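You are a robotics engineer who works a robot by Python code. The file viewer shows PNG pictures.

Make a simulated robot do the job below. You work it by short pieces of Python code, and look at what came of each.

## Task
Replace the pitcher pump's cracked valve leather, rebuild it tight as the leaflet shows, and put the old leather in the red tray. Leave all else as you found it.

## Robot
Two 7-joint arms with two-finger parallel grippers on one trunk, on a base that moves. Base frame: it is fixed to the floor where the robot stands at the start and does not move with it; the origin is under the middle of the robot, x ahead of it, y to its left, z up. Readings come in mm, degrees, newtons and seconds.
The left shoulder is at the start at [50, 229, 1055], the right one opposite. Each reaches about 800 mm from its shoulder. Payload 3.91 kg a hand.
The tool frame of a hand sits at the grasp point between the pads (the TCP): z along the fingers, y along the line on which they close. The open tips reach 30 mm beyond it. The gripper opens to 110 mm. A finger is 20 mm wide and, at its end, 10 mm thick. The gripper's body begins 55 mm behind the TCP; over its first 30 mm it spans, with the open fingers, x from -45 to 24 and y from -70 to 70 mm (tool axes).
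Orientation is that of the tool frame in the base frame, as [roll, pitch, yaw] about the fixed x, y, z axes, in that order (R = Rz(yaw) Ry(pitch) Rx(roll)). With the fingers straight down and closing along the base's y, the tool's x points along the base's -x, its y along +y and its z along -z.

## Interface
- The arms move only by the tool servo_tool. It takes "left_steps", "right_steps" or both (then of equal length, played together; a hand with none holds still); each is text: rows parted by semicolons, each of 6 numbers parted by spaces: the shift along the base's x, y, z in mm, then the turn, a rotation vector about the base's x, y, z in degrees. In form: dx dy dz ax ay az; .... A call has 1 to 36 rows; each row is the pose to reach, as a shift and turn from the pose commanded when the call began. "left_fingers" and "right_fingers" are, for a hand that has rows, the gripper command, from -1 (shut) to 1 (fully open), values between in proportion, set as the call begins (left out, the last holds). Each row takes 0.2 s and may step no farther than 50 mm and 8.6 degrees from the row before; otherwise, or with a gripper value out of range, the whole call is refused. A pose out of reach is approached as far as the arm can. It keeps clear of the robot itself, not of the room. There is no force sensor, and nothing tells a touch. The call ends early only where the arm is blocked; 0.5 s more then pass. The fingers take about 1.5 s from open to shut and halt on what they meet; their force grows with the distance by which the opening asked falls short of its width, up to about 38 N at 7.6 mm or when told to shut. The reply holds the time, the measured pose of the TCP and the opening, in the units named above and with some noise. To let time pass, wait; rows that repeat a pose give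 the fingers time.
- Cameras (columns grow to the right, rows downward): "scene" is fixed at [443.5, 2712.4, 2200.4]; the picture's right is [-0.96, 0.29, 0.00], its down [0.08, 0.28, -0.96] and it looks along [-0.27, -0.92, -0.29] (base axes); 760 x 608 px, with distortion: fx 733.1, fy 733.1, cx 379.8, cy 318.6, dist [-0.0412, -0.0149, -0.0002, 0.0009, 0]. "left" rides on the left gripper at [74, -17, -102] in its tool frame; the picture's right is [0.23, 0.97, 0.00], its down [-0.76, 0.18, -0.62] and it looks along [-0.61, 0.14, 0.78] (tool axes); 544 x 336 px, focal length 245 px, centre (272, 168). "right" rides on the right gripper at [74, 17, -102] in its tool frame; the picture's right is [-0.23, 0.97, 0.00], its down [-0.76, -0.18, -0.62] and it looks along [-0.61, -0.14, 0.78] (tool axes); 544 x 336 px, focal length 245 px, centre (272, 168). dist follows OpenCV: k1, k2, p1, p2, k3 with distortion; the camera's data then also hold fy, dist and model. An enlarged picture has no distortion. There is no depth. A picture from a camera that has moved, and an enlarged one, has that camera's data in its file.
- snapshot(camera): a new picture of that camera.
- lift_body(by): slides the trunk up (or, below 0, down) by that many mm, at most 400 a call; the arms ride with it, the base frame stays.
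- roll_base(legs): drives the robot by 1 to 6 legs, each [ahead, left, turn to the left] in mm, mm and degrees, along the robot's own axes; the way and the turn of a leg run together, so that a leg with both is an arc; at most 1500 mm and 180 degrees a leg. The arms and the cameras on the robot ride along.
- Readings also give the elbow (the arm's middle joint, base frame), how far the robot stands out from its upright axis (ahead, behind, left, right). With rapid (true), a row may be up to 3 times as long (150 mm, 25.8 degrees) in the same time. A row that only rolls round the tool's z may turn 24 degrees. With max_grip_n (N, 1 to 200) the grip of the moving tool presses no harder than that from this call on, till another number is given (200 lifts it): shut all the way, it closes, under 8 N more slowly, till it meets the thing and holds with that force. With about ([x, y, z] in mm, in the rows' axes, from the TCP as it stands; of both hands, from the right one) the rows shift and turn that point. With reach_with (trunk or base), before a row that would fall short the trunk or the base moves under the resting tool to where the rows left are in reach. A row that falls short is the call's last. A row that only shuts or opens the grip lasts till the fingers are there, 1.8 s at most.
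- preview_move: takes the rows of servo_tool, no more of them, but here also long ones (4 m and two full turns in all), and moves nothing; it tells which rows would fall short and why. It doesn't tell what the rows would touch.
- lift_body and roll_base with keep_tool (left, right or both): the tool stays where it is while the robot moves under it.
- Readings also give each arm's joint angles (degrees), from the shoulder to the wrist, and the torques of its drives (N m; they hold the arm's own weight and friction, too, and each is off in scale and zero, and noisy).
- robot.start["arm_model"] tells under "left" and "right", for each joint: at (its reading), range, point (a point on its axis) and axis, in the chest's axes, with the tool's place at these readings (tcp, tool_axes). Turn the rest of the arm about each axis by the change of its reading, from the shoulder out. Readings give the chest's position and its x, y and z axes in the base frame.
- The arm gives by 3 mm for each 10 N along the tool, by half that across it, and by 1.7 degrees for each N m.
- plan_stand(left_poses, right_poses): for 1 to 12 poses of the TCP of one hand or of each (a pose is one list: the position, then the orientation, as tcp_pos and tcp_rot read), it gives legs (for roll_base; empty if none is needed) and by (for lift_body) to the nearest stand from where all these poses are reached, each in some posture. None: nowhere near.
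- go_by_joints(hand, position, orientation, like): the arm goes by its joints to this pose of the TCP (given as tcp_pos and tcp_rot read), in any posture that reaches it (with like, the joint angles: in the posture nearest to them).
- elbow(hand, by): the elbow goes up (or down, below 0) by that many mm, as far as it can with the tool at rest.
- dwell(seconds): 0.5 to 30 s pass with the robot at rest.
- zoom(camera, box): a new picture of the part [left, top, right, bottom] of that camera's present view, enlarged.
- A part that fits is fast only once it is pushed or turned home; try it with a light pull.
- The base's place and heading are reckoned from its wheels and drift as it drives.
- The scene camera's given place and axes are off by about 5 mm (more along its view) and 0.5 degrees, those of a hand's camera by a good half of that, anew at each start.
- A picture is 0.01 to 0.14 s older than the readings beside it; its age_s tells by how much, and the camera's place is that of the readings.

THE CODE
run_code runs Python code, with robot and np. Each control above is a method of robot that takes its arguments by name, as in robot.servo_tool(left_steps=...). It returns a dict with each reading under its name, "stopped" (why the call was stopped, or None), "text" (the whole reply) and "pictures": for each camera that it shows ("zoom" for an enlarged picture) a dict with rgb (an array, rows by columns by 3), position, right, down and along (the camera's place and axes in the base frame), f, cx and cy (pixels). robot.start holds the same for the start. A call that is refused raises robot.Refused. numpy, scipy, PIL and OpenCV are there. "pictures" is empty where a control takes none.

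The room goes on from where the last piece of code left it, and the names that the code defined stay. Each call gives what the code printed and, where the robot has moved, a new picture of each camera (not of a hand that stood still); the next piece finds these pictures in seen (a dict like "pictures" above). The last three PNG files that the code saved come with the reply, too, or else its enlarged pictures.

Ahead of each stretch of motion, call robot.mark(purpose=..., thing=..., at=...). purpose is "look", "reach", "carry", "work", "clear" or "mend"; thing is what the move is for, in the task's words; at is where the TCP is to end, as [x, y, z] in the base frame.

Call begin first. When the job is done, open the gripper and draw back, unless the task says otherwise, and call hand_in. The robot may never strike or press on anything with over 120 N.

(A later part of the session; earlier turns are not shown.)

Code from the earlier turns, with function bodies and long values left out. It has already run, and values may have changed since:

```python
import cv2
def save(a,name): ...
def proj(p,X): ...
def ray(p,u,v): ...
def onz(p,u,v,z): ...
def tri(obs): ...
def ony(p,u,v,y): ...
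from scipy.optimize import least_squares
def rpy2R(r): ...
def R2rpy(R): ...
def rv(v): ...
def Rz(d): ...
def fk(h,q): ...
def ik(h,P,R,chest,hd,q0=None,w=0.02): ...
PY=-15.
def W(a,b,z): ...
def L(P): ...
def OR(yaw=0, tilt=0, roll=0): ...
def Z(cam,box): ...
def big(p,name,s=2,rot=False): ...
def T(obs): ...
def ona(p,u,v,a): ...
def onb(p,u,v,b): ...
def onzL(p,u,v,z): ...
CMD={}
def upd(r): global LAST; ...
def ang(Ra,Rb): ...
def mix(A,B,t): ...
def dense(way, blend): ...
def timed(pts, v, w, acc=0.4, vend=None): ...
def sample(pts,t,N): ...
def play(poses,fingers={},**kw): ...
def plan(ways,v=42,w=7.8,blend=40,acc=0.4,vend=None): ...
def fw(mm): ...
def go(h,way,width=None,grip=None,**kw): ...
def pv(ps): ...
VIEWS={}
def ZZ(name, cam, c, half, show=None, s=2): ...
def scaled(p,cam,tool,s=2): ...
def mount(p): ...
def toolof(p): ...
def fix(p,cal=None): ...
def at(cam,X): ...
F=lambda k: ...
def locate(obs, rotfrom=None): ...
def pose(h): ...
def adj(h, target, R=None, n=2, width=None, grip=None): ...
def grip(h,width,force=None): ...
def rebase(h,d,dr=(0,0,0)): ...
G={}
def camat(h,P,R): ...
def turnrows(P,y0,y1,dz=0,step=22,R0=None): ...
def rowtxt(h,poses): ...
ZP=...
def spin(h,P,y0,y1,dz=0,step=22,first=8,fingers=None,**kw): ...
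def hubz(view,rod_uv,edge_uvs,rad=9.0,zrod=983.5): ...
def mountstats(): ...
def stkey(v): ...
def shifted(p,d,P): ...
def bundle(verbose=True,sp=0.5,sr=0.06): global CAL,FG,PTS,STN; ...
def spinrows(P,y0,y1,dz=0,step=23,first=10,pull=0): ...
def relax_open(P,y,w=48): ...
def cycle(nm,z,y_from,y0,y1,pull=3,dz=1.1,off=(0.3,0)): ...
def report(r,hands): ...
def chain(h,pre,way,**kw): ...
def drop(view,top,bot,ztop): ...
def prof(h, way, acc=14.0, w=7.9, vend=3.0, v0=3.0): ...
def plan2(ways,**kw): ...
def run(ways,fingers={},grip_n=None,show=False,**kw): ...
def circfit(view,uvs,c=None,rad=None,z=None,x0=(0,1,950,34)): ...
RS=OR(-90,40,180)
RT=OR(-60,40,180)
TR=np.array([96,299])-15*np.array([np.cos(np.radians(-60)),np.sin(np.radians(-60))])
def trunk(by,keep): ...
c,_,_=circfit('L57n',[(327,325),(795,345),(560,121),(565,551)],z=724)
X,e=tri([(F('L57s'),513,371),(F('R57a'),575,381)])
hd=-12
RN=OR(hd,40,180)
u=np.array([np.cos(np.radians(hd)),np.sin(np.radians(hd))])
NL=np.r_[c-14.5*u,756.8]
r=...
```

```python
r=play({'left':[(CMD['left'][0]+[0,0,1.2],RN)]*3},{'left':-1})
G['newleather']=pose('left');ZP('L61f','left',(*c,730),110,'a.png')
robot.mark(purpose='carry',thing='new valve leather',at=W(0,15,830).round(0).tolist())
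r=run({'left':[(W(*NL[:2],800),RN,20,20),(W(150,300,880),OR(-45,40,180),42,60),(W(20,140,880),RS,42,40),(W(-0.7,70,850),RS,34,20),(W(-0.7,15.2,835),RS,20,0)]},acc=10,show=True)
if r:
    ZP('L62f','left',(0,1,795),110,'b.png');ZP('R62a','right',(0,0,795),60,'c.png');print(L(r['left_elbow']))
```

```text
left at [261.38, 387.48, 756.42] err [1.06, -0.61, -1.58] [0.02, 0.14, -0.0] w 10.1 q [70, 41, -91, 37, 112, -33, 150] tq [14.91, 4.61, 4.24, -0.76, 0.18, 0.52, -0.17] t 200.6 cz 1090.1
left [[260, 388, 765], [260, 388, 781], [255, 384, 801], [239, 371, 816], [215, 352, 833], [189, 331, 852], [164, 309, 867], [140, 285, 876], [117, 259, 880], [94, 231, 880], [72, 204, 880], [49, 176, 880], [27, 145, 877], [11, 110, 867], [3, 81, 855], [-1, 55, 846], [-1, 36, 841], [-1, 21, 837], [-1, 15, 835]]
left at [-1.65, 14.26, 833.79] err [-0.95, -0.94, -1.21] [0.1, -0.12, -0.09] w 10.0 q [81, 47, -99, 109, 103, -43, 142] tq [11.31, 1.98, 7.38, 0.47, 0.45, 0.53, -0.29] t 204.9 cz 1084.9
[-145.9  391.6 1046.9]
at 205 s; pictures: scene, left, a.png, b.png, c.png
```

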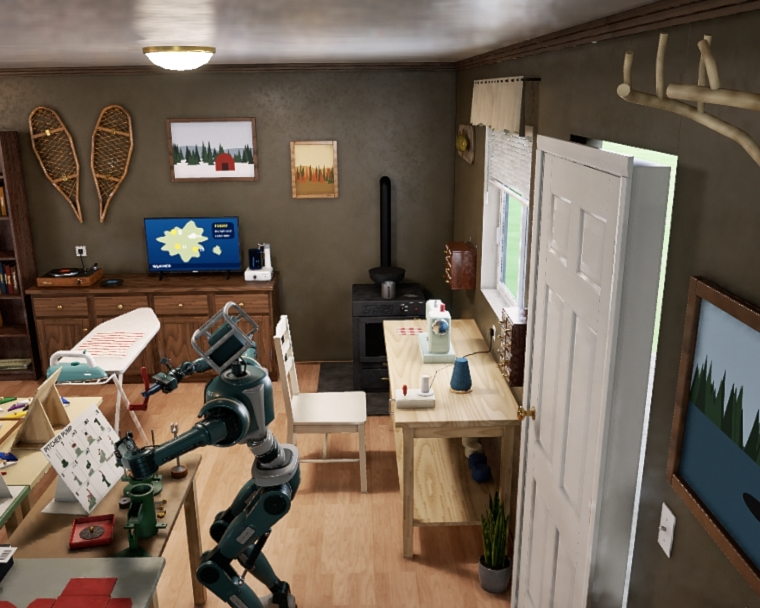

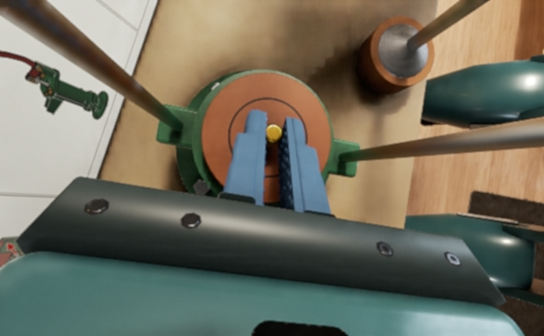

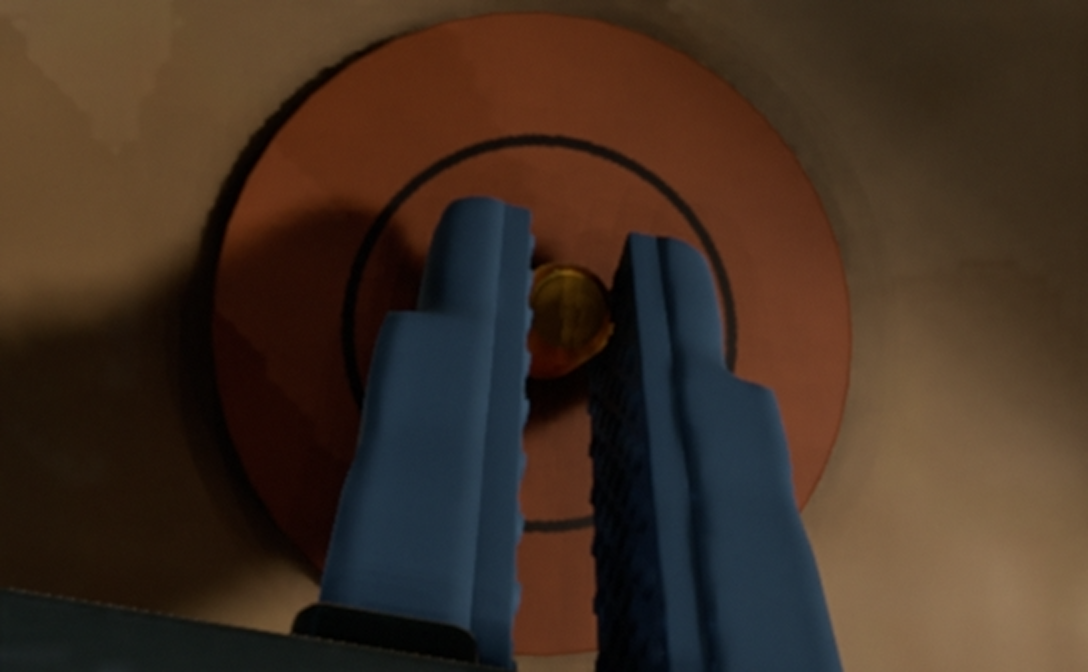

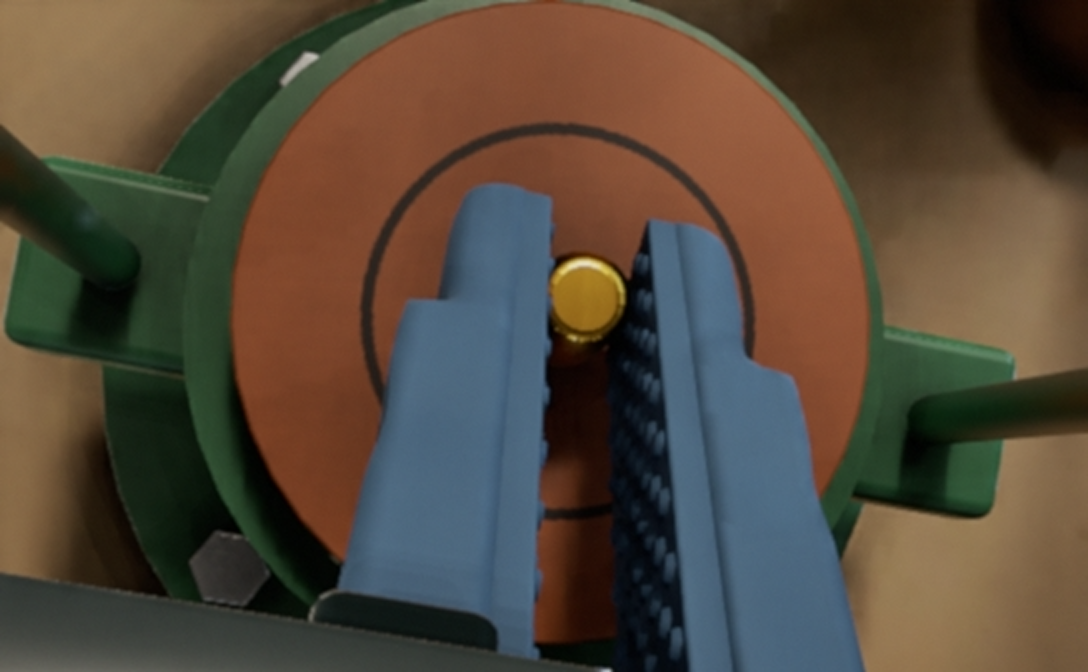

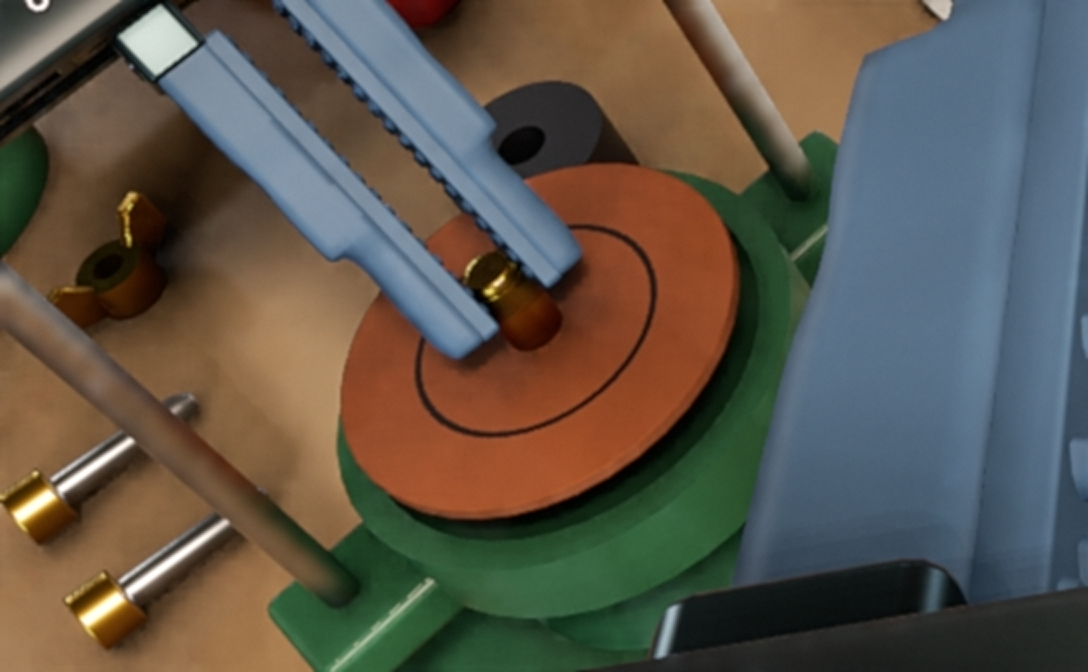

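```python
zl=pose('left')[0][2]-(G['newleather'][0][2]-724)
cl,_,_=circfit('L62f',[(232,310),(869,340),(548,2),(570,643)],z=zl)
circfit('L62f',[(365,310),(750,330),(555,129),(560,514)],z=zl)
cs,_,_=circfit('L62f',[(184,320),(884,335),(210,190),(300,82),(640,5),(800,115),(865,240)],z=787.5)
p=F('L62f');print(onzL(p,108,257,779.5),onzL(p,938,420,779.5))
circfit('R62a',[(418,370),(654,290),(590,227),(490,436)],z=zl)
circfit('R62a',[(337,445),(400,553),(480,565),(790,300),(740,200),(690,175)],z=787.5)
print(cl-cs)
```

```text
L62f c [-1.39, -0.34] z 801.37 r 42.04 res [0.01, 0.01, -0.01, -0.01]
L62f c [-1.28, -0.44] z 801.37 r 25.34 res [0.1, 0.1, -0.1, -0.1]
L62f c [-1.26, 0.45] z 787.5 r 50.09 res [-0.04, 0.08, 0.56, -0.74, 0.31, 0.18, -0.35]
[ 61.7  -0.  779.5] [-64.4  -0.3 779.5]
R62a c [-0.82, -3.18] z 801.37 r 25.42 res [-0.11, -0.13, 0.12, 0.12]
R62a c [-0.31, 0.3] z 787.5 r 49.54 res [0.08, 0.6, -0.8, 0.54, -0.35, -0.08]
[-0.1 -0.8]
at 205 s; pictures: none, as the robot has not moved
```

```python
def nudge(h,d,n=2,dr=None,**kw):
    A=CMD[h];R=A[1] if dr is None else rv(Rz(PY)@np.array(dr,float))@A[1]
    B=(A[0]+Rz(PY)@np.array(d,float),R)
    return play({h:[mix(A,B,(k+1)/n) for k in range(n)]},**kw)
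r=nudge('left',(0.2,0.9,-8.5),n=3)
ZP('L63f','left',(0,-2,790),125,'b.png');ZP('R63a','right',(0,0,790),45,'c.png')
```

```text
left at [-0.96, 15.69, 826.09] err [-0.46, -0.41, -0.41] [0.05, -0.15, -0.13] w 10.0 q [80, 46, -99, 108, 103, -43, 141] tq [11.35, 2.45, 7.23, 0.42, 0.4, 0.58, -0.28] t 205.7 cz 1084.8
at 206 s; pictures: scene, left, b.png, c.png
```

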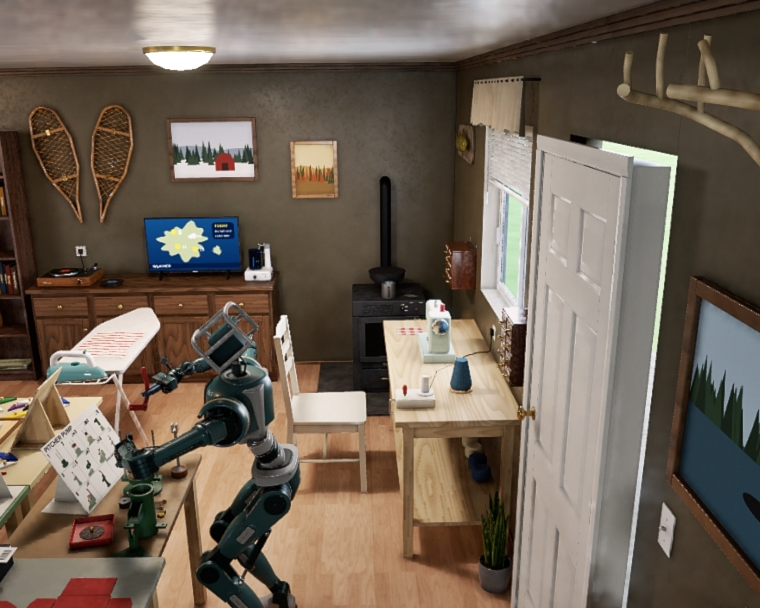

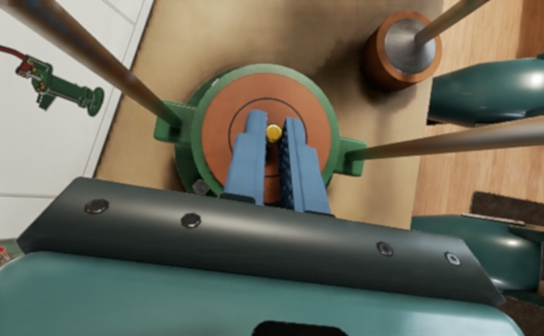

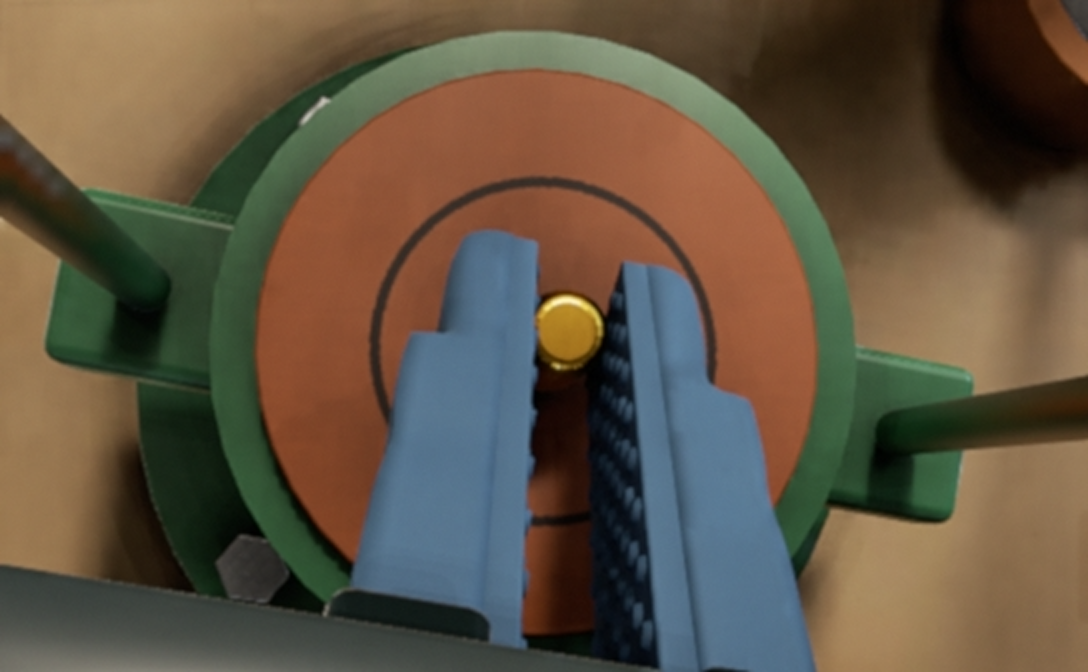

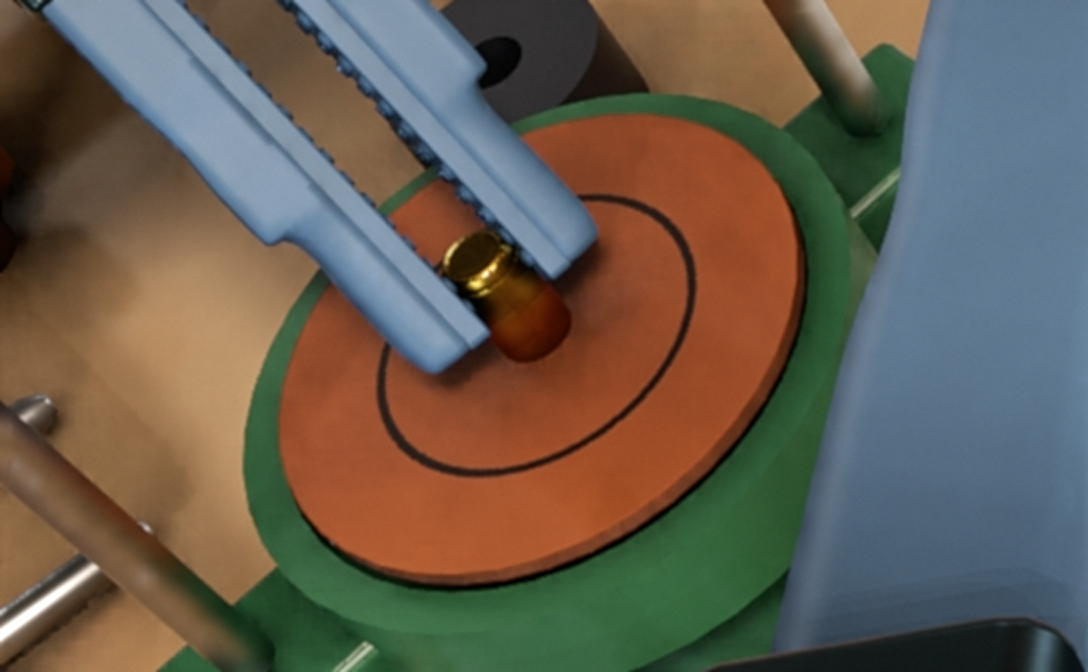

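```python
cl,zl,_=circfit('L63f',[(256,340),(817,365),(535,69),(555,635)],rad=42.2,x0=(0,0,792,42))
cs,_,_=circfit('L63f',[(210,350),(855,355),(535,31),(250,515),(310,592),(745,115),(800,565)],z=787.5)
circfit('R63a',[(380,385),(692,285),(612,197),(480,473)],z=zl)
circfit('R63a',[(243,455),(450,634),(850,265),(660,94)],z=787.5)
print(cl-cs)
```

```text
L63f c [-0.67, 0.95] z 793.4 r 42.2 res [-0.05, -0.05, 0.05, 0.05]
L63f c [-1.85, 1.35] z 787.5 r 50.74 res [-0.09, -0.89, 0.41, 0.0, -0.25, -0.03, 0.85]
R63a c [0.1, -2.07] z 793.4 r 25.43 res [-0.07, -0.08, 0.08, 0.08]
R63a c [-0.32, -0.07] z 787.5 r 49.9 res [-0.05, 0.05, -0.05, 0.05]
[ 1.2 -0.4]
at 206 s; pictures: none, as the robot has not moved
```

```python
from scipy.ndimage import map_coordinates,gaussian_filter1d
def trace(view,c,z,r0,dr=2.5,angs=None,show=None,fixr=None,img=None):
    p=F(view);im=p['rgb'].astype(float);H_,W_=im.shape[:2];pts=[]
    rr=np.linspace(r0-dr,r0+dr,81)
    for t in np.radians(np.arange(0,360,4) if angs is None else angs):
        d=np.array([np.cos(t),np.sin(t)]);uv=proj(p,[W(*(np.array(c)+r_*d),z) for r_ in rr])-0.5
        if uv.min()<2 or uv[:,0].max()>W_-3 or uv[:,1].max()>H_-3: continue
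        s=np.stack([map_coordinates(im[...,k],[uv[:,1],uv[:,0]],order=1) for k in range(3)],1)
        g=np.linalg.norm(gaussian_filter1d(s,2,axis=0,order=1),axis=1);i=g[4:-4].argmax()+4
        if g[i]>0.8 and 4<i<76: pts.append(np.array(c)+rr[i]*d)
    pts=np.array(pts)
    s=least_squares(lambda x:np.linalg.norm(pts-x[:2],axis=1)-(fixr or x[2]),[*c,r0],loss='cauchy',f_scale=0.15)
    print(view,'n',len(pts),'inl',int((np.abs(s.fun)<.3).sum()),'c',np.round(s.x[:2],2).tolist(),'r',round(s.x[2],2))
    if show:
        o=np.ascontiguousarray(p['rgb']).copy() if img is None else img
        for q_,e in zip(pts,s.fun): cv2.circle(o,tuple(int(x) for x in proj(p,W(*q_,z))[0]),3,(255,255,0) if abs(e)<.3 else (255,0,255),-1)
        save(o,show)
    return s.x
o=np.ascontiguousarray(VIEWS['L63f']['rgb']).copy()
a=trace('L63f',(-0.7,1),792.7,42.2,show='a.png',img=o);b=trace('L63f',(-1,1),787.5,50,show='a.png',img=o);print(a[:2]-b[:2])
o=np.ascontiguousarray(VIEWS['R63a']['rgb']).copy()
a=trace('R63a',(0,-1),792.7,25.4,dr=2,show='b.png',img=o);b=trace('R63a',(-0.3,0),787.5,50,dr=2,show='b.png',img=o);print(a[:2]-b[:2])
trace('R57a',(-0.8,1.1),787.5,43.2,dr=1.5);trace('R57a',(-0.8,1.1),787.5,50,dr=1.5);trace('L57s',(-1.2,0.9),787.5,50,dr=1.5)
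```

```text
L63f n 80 inl 65 c [-0.76, 0.75] r 42.33
L63f n 72 inl 64 c [-1.36, 0.72] r 50.44
[0.6 0. ]
R63a n 84 inl 32 c [-0.64, -1.66] r 25.4
R63a n 67 inl 60 c [-0.24, -0.16] r 49.94
[-0.4 -1.5]
R57a n 90 inl 90 c [-0.92, 1.16] r 43.23
R57a n 86 inl 80 c [-0.88, 1.17] r 50.13
L57s n 71 inl 70 c [-1.34, 0.92] r 49.94
at 206 s; pictures: a.png, b.png
```

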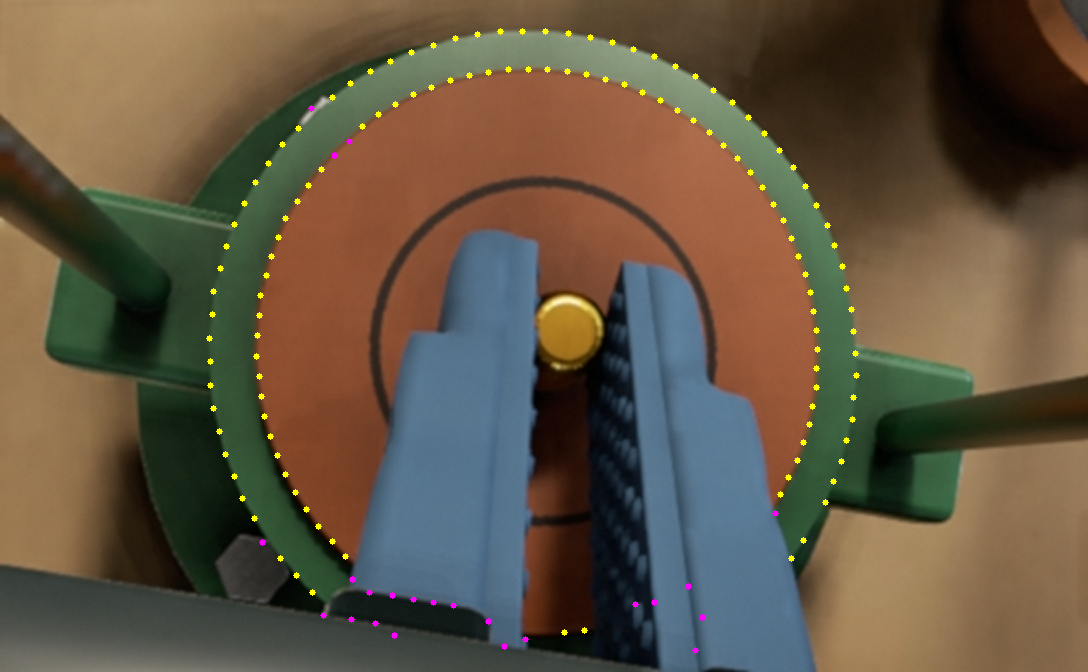

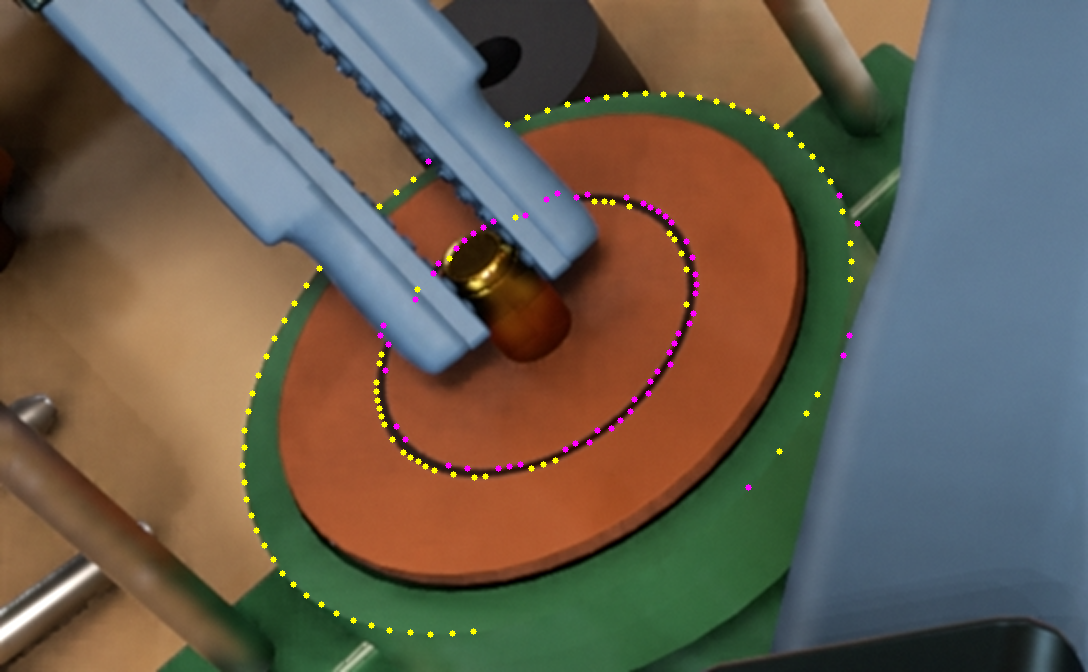

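```python
robot.mark(purpose='work',thing='new valve leather',at=W(-1,15.6,816).round(0).tolist())
r=nudge('left',(-0.4,0.2,-11.5),n=5)
ZP('L64f','left',(0,-2,785),125,'b.png');ZP('R64a','right',(0,0,790),45,'c.png')
```

```text
left at [-2.46, 15.56, 818.15] err [-1.56, -0.74, 3.15] [-0.01, 0.01, -0.15] w 10.0 q [79, 46, -99, 108, 102, -42, 140] tq [8.71, 1.39, 5.25, 0.0, -0.03, 0.13, -0.36] t 206.9 cz 1085.0
at 207 s; pictures: scene, left, b.png, c.png
```

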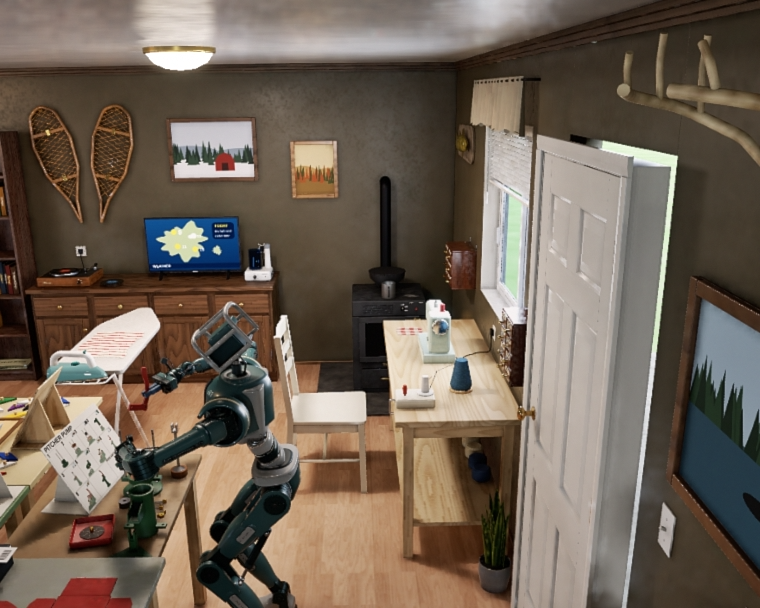

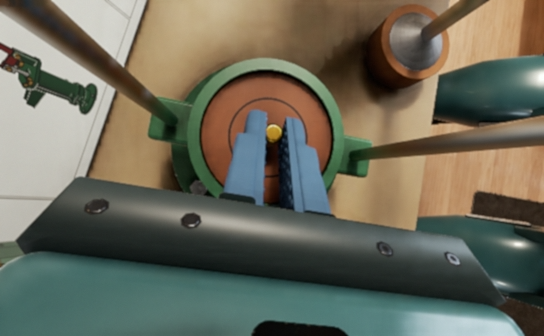

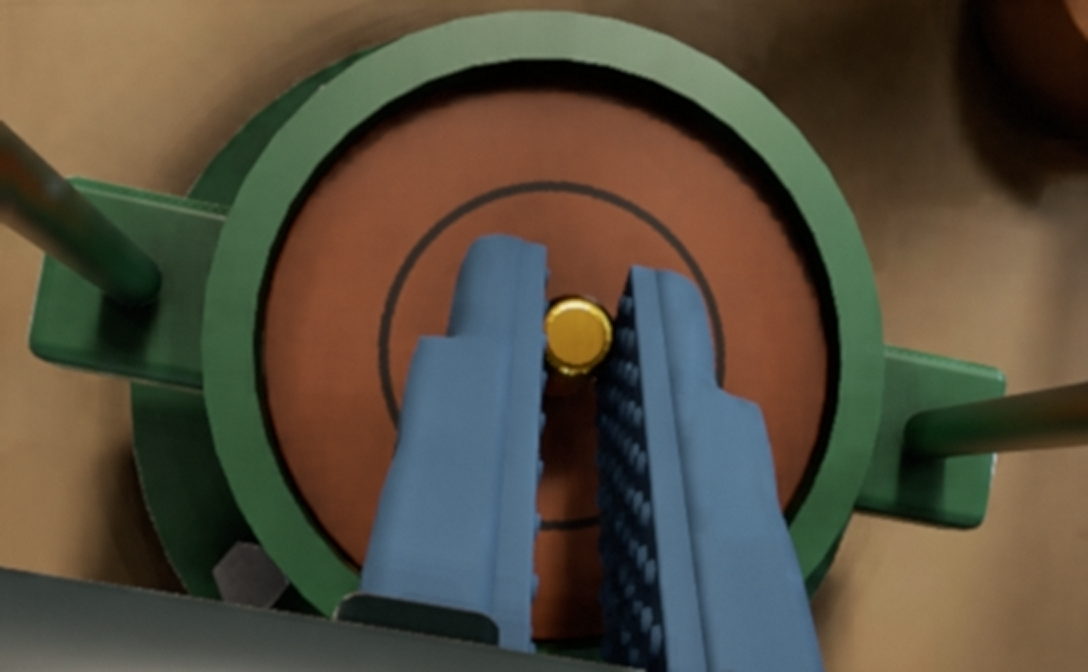

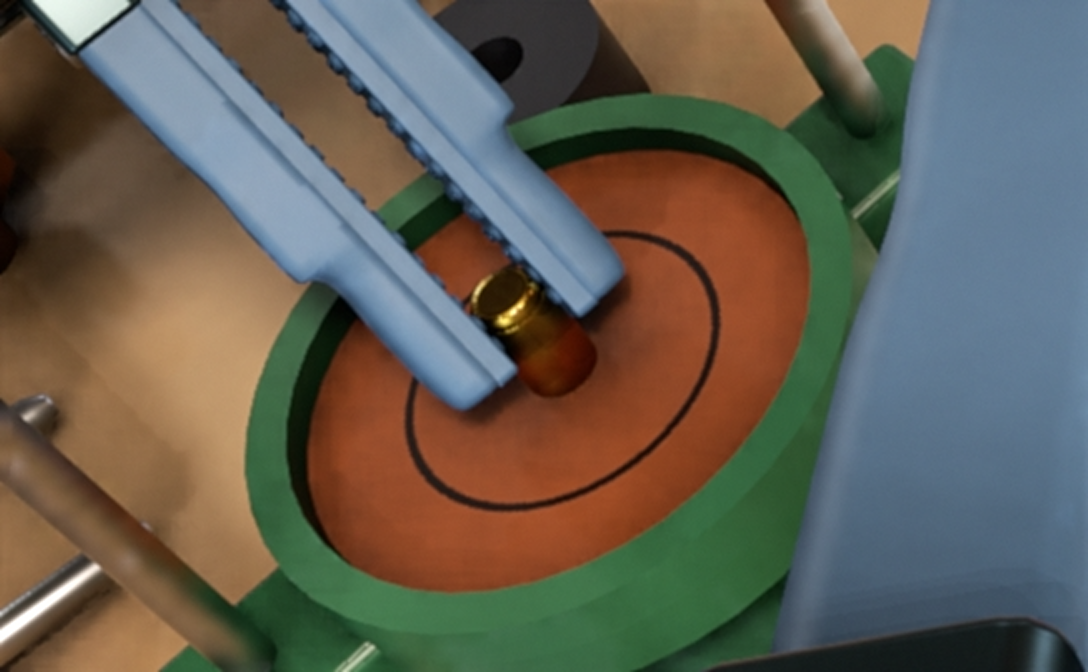

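```python
chest=np.array(r['chest position']);q0=r['left_joint angles']
def armclear(h,q,chest,obs):
    _,_,pts=fk(h,q);Rc=Rz(PY);J=[L(Rc@p+chest) for p in (pts[1],pts[3],pts[5])]
    S=np.vstack([np.linspace(J[0],J[1],30),np.linspace(J[1],J[2],30)]);out=[]
    for (a,b,rad,top) in obs:
        dr=np.maximum(np.hypot(S[:,0]-a,S[:,1]-b)-rad,0);dz=np.maximum(S[:,2]-top,0);out.append(round(float(np.hypot(dr,dz).min()),1))
    return out,J[1].round()
for dz in (0,190):
    q,e,el=ik('left',G['weight_down'][0],RS,chest+[0,0,dz],PY,q0);print(np.round(q),e,armclear('left',q,chest+[0,0,dz],[(-92,290,42,888),(-92,360,40,872)]))
print(armclear('left',[45,34,-87,55,124,-45,79],chest+[0,0,192],[(-92,290,42,888)]))
print(L(G['weight_down'][0]),L(G['weight'][0]));trace('L57w',(34,115),744,22)
```

```text
[ 68.  54. -94.  92. 116. -48. 109.] 0.013870026809504344 ([46.3, 70.8], array([-188.,  420., 1009.]))
[ 44.  35. -84.  56. 120. -46.  81.] 0.03465704516656513 ([63.5, 102.1], array([-183.,  340., 1085.]))
([62.0], array([-180.,  337., 1088.]))
[ 34.  129.1 751.6] [  0.2  14.1 814.3]
L57w n 90 inl 90 c [34.42, 116.53] r 21.98
at 207 s; pictures: none, as the robot has not moved
```

```python
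robot.mark(purpose='clear',thing='new valve leather',at=W(20,105,845).round(0).tolist())
r=play({'left':[(CMD['left'][0]+[0,0,2.5],RS)]*3},{'left':fw(56)})
r=run({'left':[(W(-0.7,35,845),RS,22,14),(W(3,80,852),RS,30,20),(W(30,125,835),RS,30,0)]},acc=10)
robot.mark(purpose='reach',thing='valve weight',at=W(34,130,752).round(0).tolist())
r=trunk(188,'both')
ZP('L65w','left',(34,115,744),60,'b.png');ZP('R65a','right',(0,0,790),45,'c.png');ZP('L65s','left',(0,0,790),70,'a.png')
```

```text
left at [-0.99, 14.3, 816.72] err [-0.09, -2.0, -0.78] [0.1, -0.38, -0.17] w 55.8 q [79, 46, -99, 108, 102, -42, 141] tq [11.58, 2.7, 6.87, 0.77, 0.31, 0.51, -0.25] t 207.8 cz 1084.8
left at [29.09, 123.97, 835.24] err [-0.91, -1.03, 0.24] [0.08, -0.32, -0.3] w 55.8 q [79, 59, -94, 102, 116, -53, 118] tq [11.35, 2.44, 6.73, 0.11, 0.46, 0.28, -0.23] t 209.8 cz 1084.4
left at [28.78, 123.8, 832.59] err [-1.22, -1.2, -2.41] [0.1, -0.47, -0.16] w 55.8 q [57, 46, -95, 78, 120, -41, 95] tq [11.75, 4.9, 5.41, 1.2, 0.39, 0.08, -0.19] t 213.4 cz 1271.6
right at [14.83, -264.08, 1023.78] err [-0.17, 0.92, -1.22] [-0.0, 0.06, -0.18] w 9.6 q [8, 72, -39, 116, -8, 10, -116] tq [7.99, 7.42, 7.0, 4.81, 0.38, 0.47, -0.1] t 213.4 cz 1271.6
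None [-178.   387.9 1143.7] [-340.2 -567.8 1165.4] [213.1, 93.0, -15.3]
at 213 s; pictures: scene, left, b.png, c.png, a.png
```

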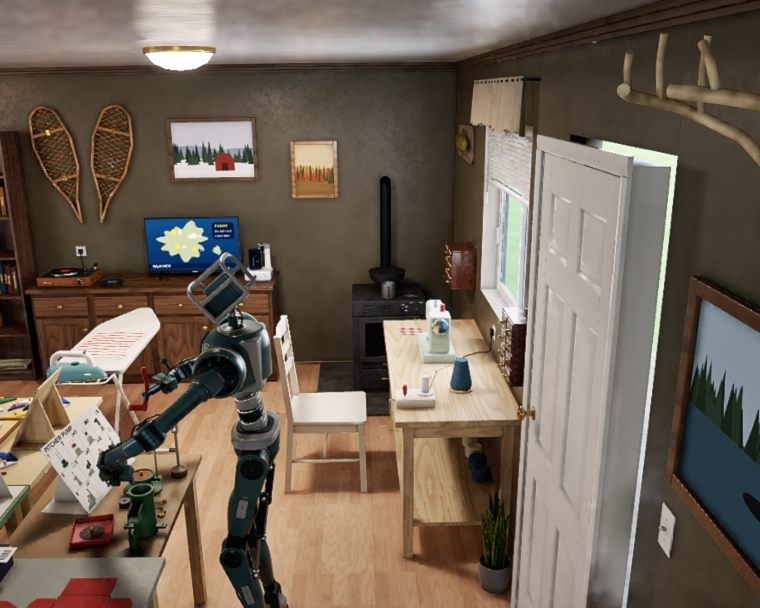

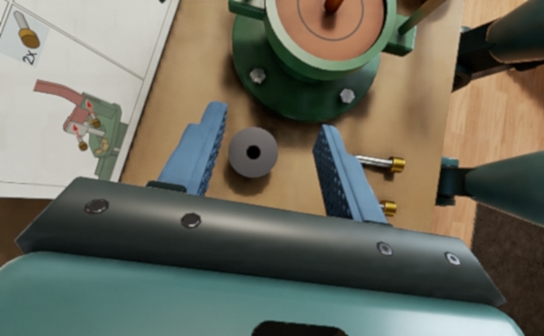

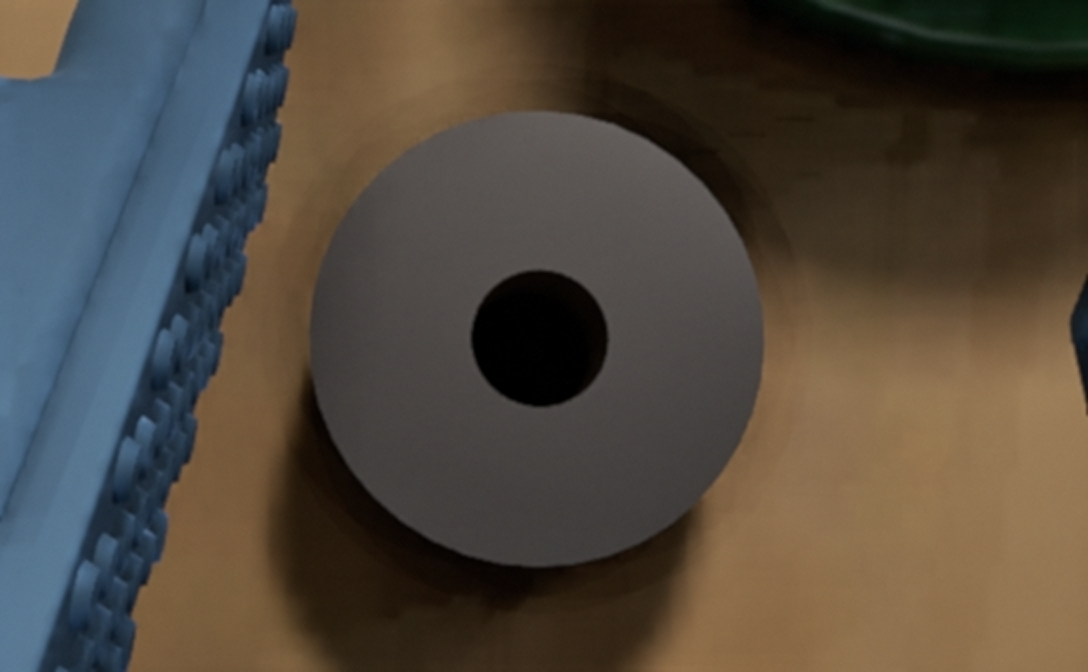

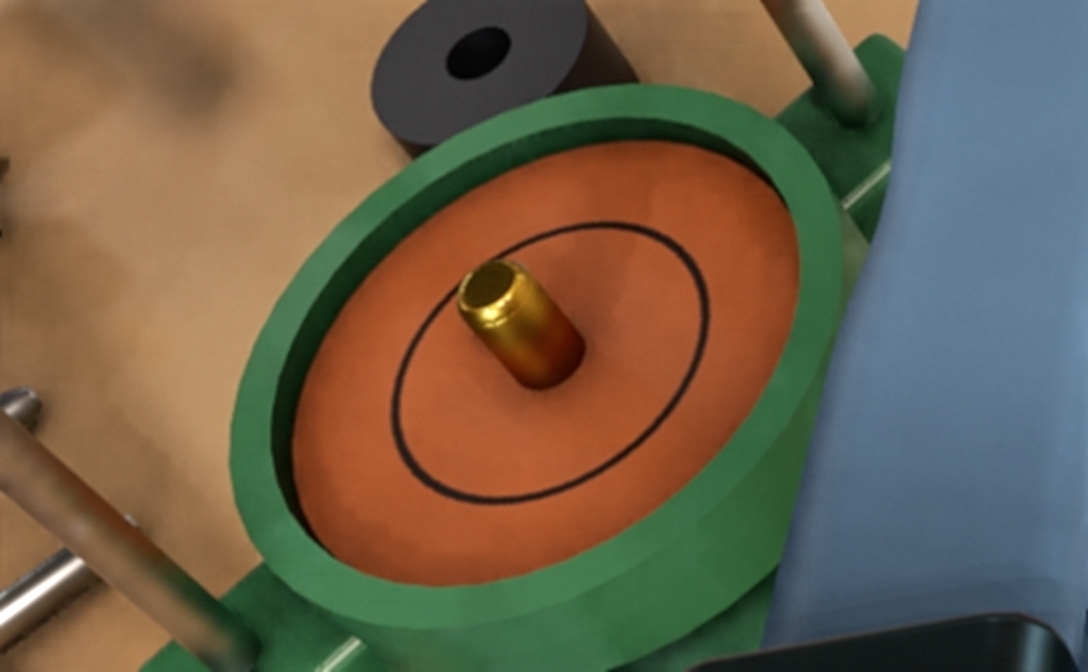

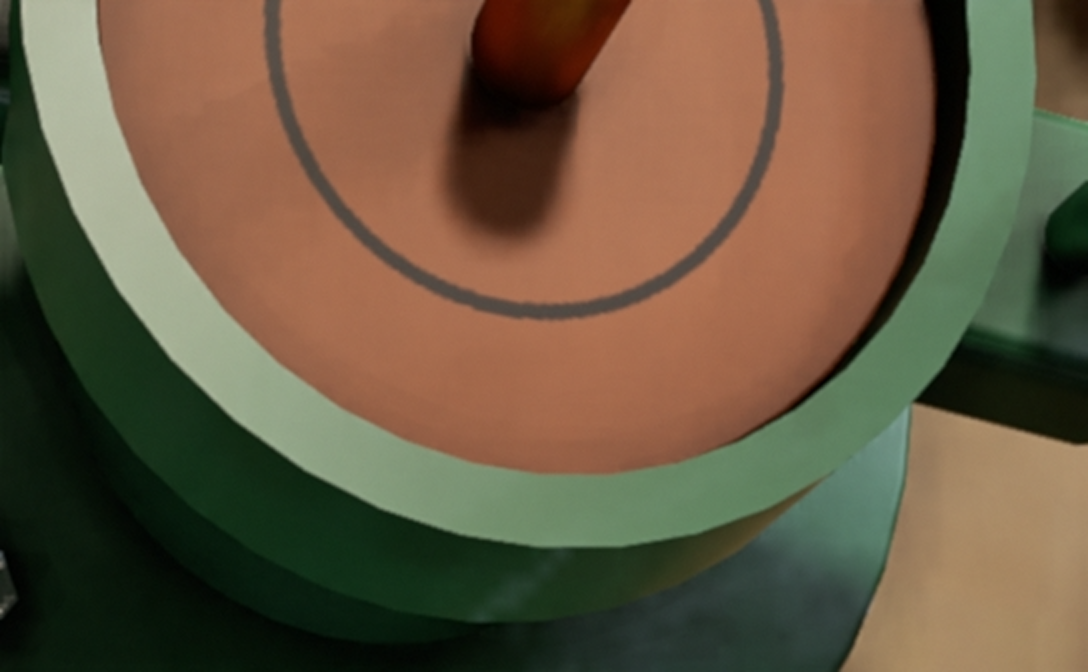

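```python
cw=trace('L65w',(34,115),744,22)[:2]
rebase('left',(-0.9,-0.9,-1.5),(0.08,-0.35,-0.15))
WD=np.array([cw[0],cw[1]+13.8,752.3])
r=run({'left':[(W(WD[0],WD[1],775),RS,22,8),(W(*WD),RS,9,0)]},acc=8)
ZP('L66w','left',(34,115,744),110,'b.png');trace('L66w',cw,744,22)
```

```text
L65w n 90 inl 89 c [34.51, 115.73] r 21.89
left at [35.11, 129.24, 752.53] err [0.6, -0.29, 0.23] [-0.06, 0.24, 0.24] w 55.8 q [47, 35, -90, 56, 126, -44, 79] tq [11.92, 4.91, 4.52, 1.14, 0.43, -0.07, -0.17] t 215.3 cz 1274.6
L66w n 90 inl 83 c [34.56, 115.6] r 21.91
at 215 s; pictures: scene, left, b.png
```

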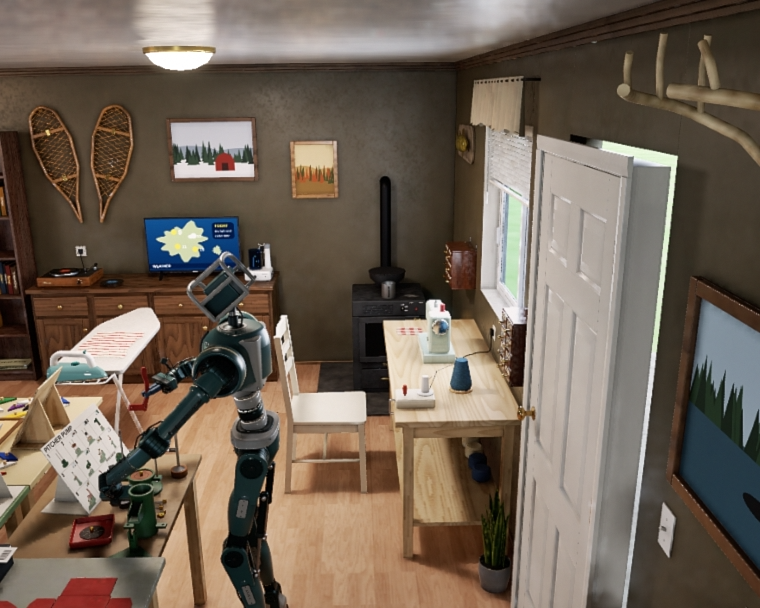

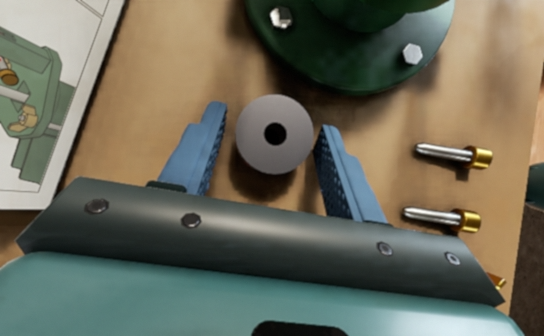

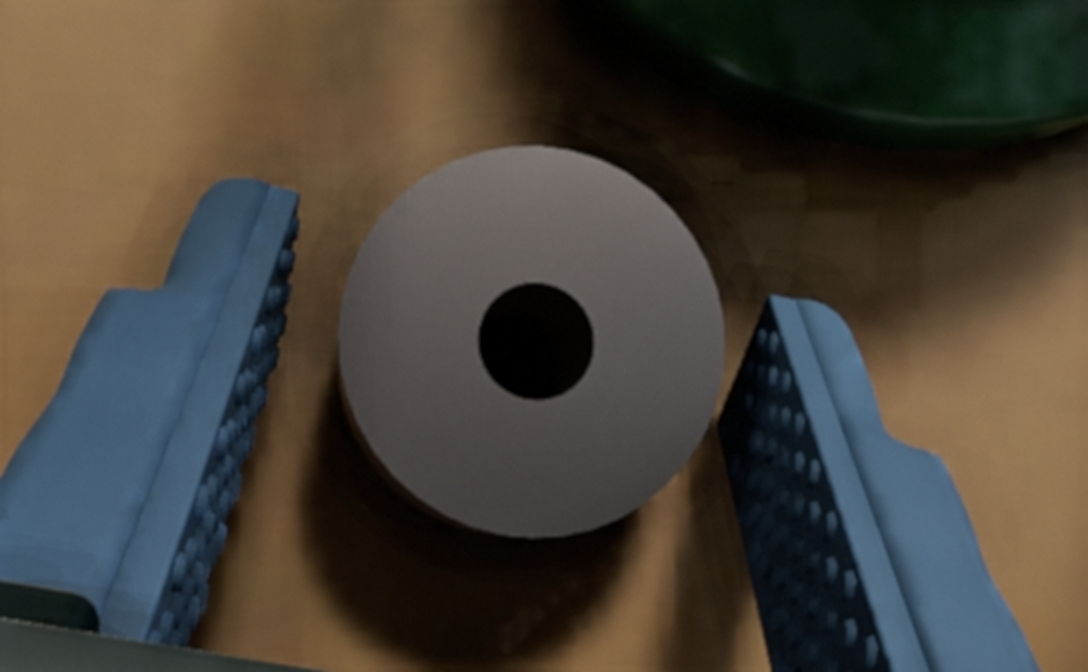

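```python
rebase('left',(0.3,0,0.2),(-0.06,0.24,0.2))
r=play({'left':[(W(*WD)+[0,0,0],RS)]*2},{'left':-1})
G['weight2']=pose('left')
robot.mark(purpose='carry',thing='valve weight',at=W(-1,15,815).round(0).tolist())
r=run({'left':[(W(WD[0],WD[1],800),RS,26,25),(W(2,85,856),RS,30,25),(W(-0.8,15.2,856),RS,26,8),(W(-0.8,15.2,841),RS,8,0)]},acc=10)
ZP('L67f','left',(0,0,815),125,'b.png');ZP('R67a','right',(0,0,805),45,'c.png')
```

```text
left at [34.26, 130.19, 753.15] err [-0.25, 0.66, 0.85] [-0.08, -0.03, -0.13] w 43.4 q [47, 35, -90, 56, 126, -44, 79] tq [10.98, 4.14, 4.94, 0.58, 0.54, -0.21, -0.31] t 216.2 cz 1274.5
left at [-1.57, 15.76, 841.92] err [-0.77, 0.56, 0.92] [0.12, -0.0, -0.13] w 43.4 q [62, 36, -105, 87, 106, -29, 120] tq [13.08, 2.06, 6.73, 2.16, 0.42, 0.54, -0.21] t 218.9 cz 1275.2
at 219 s; pictures: scene, left, b.png, c.png
```

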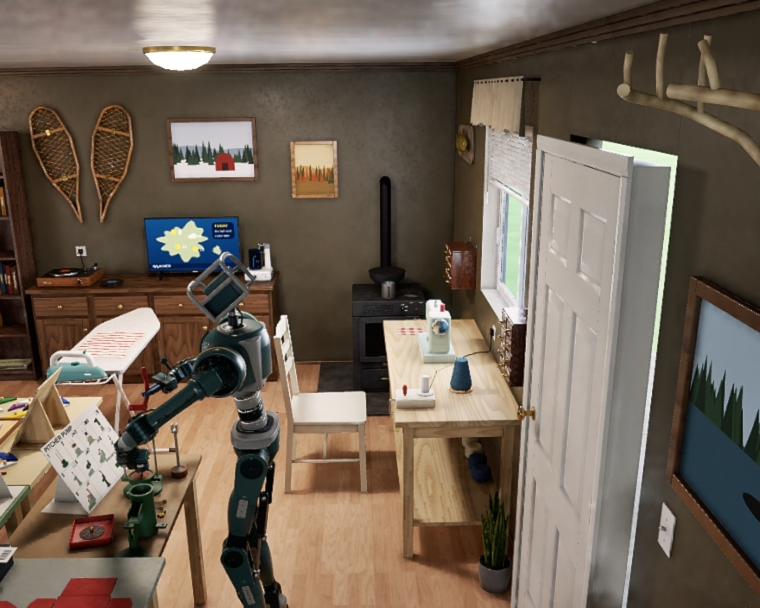

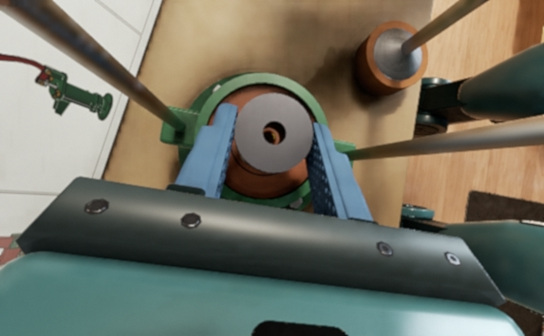

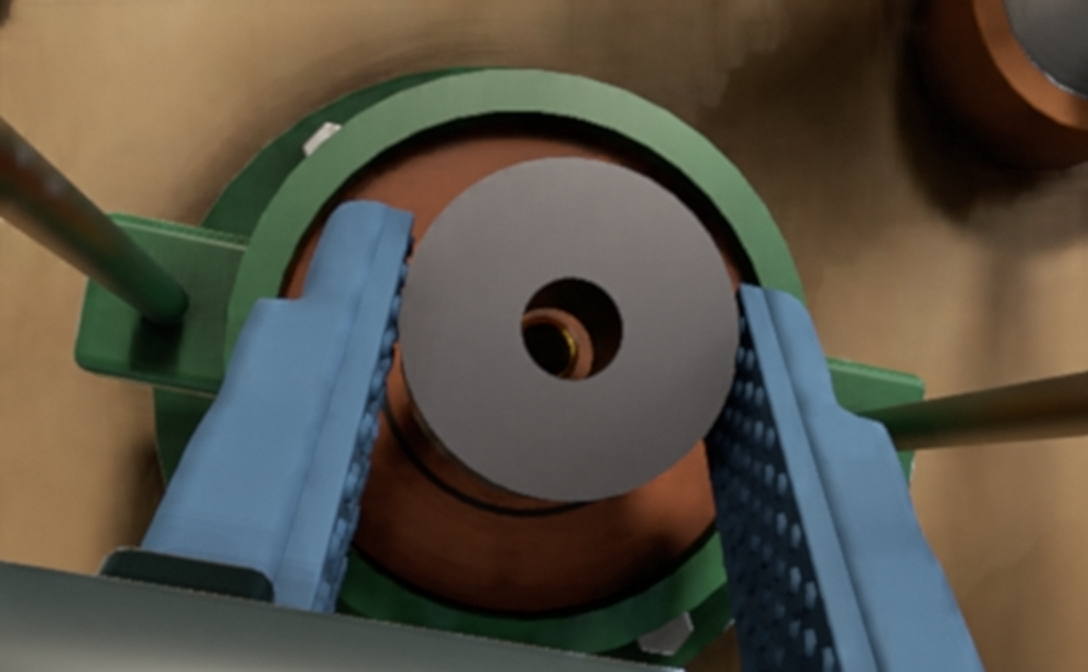

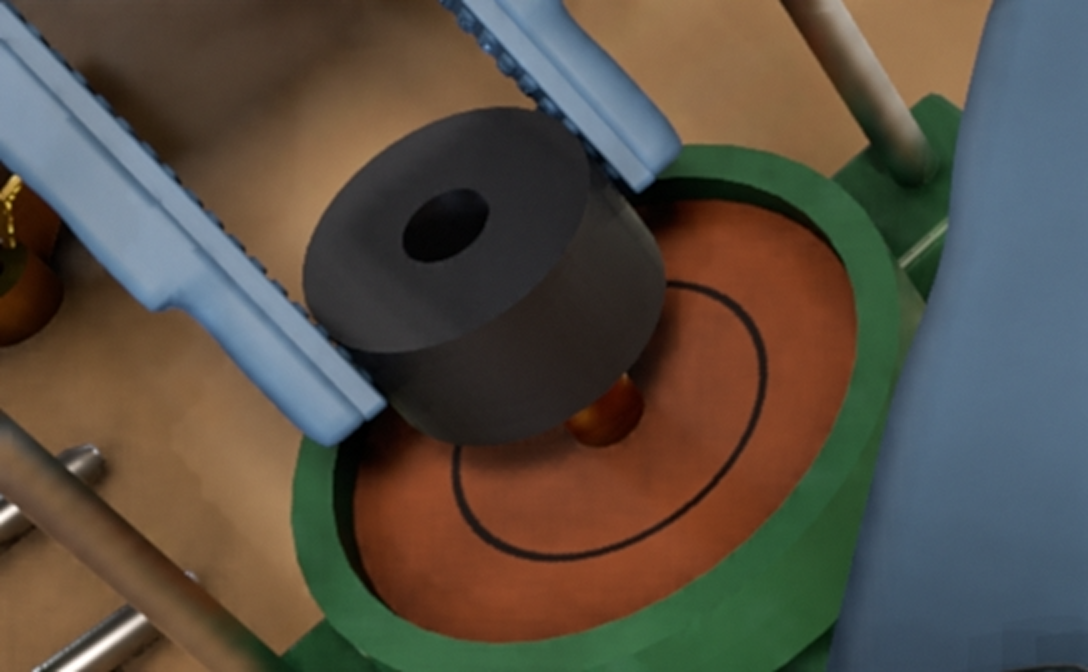

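```python
zw=pose('left')[0][2]-(G['weight2'][0][2]-744)
a=trace('L67f',(-1.3,1.2),zw,22);b=trace('L67f',(-1,0.8),787.5,50);l=trace('L67f',(-1,0.8),783,42.2,dr=1.5)
cs,_,_=circfit('L67f',[(578,348),(546,317),(570,328),(566,373)],z=803.7,rad=4.9)
d=cs-a[:2];print(d)
d=np.clip(d,-1.2,1.2)
r=play({'left':[(CMD['left'][0]+Rz(PY)@[d[0],d[1],-z],RS) for z in (2,6,11,17,22,25.5,27.5)]})
ZP('L68f','left',(0,0,800),125,'b.png');ZP('R68a','right',(0,0,795),45,'c.png')
```

```text
L67f n 90 inl 73 c [-1.63, 1.47] r 22.04
L67f n 76 inl 48 c [-1.49, 0.89] r 50.38
L67f n 40 inl 21 c [-0.97, 1.54] r 41.63
L67f c [-1.84, 0.08] z 803.7 r 4.9 res [0.03, -0.04, -0.0, -0.05]
[-0.2 -1.4]
left at [-1.48, 14.13, 816.85] err [-0.47, 0.13, 3.35] [-0.06, -0.04, -0.16] w 43.4 q [58, 34, -103, 82, 108, -29, 115] tq [10.88, 3.27, 5.03, 0.16, 0.05, 0.25, -0.32] t 220.5 cz 1275.1
at 221 s; pictures: scene, left, b.png, c.png
```

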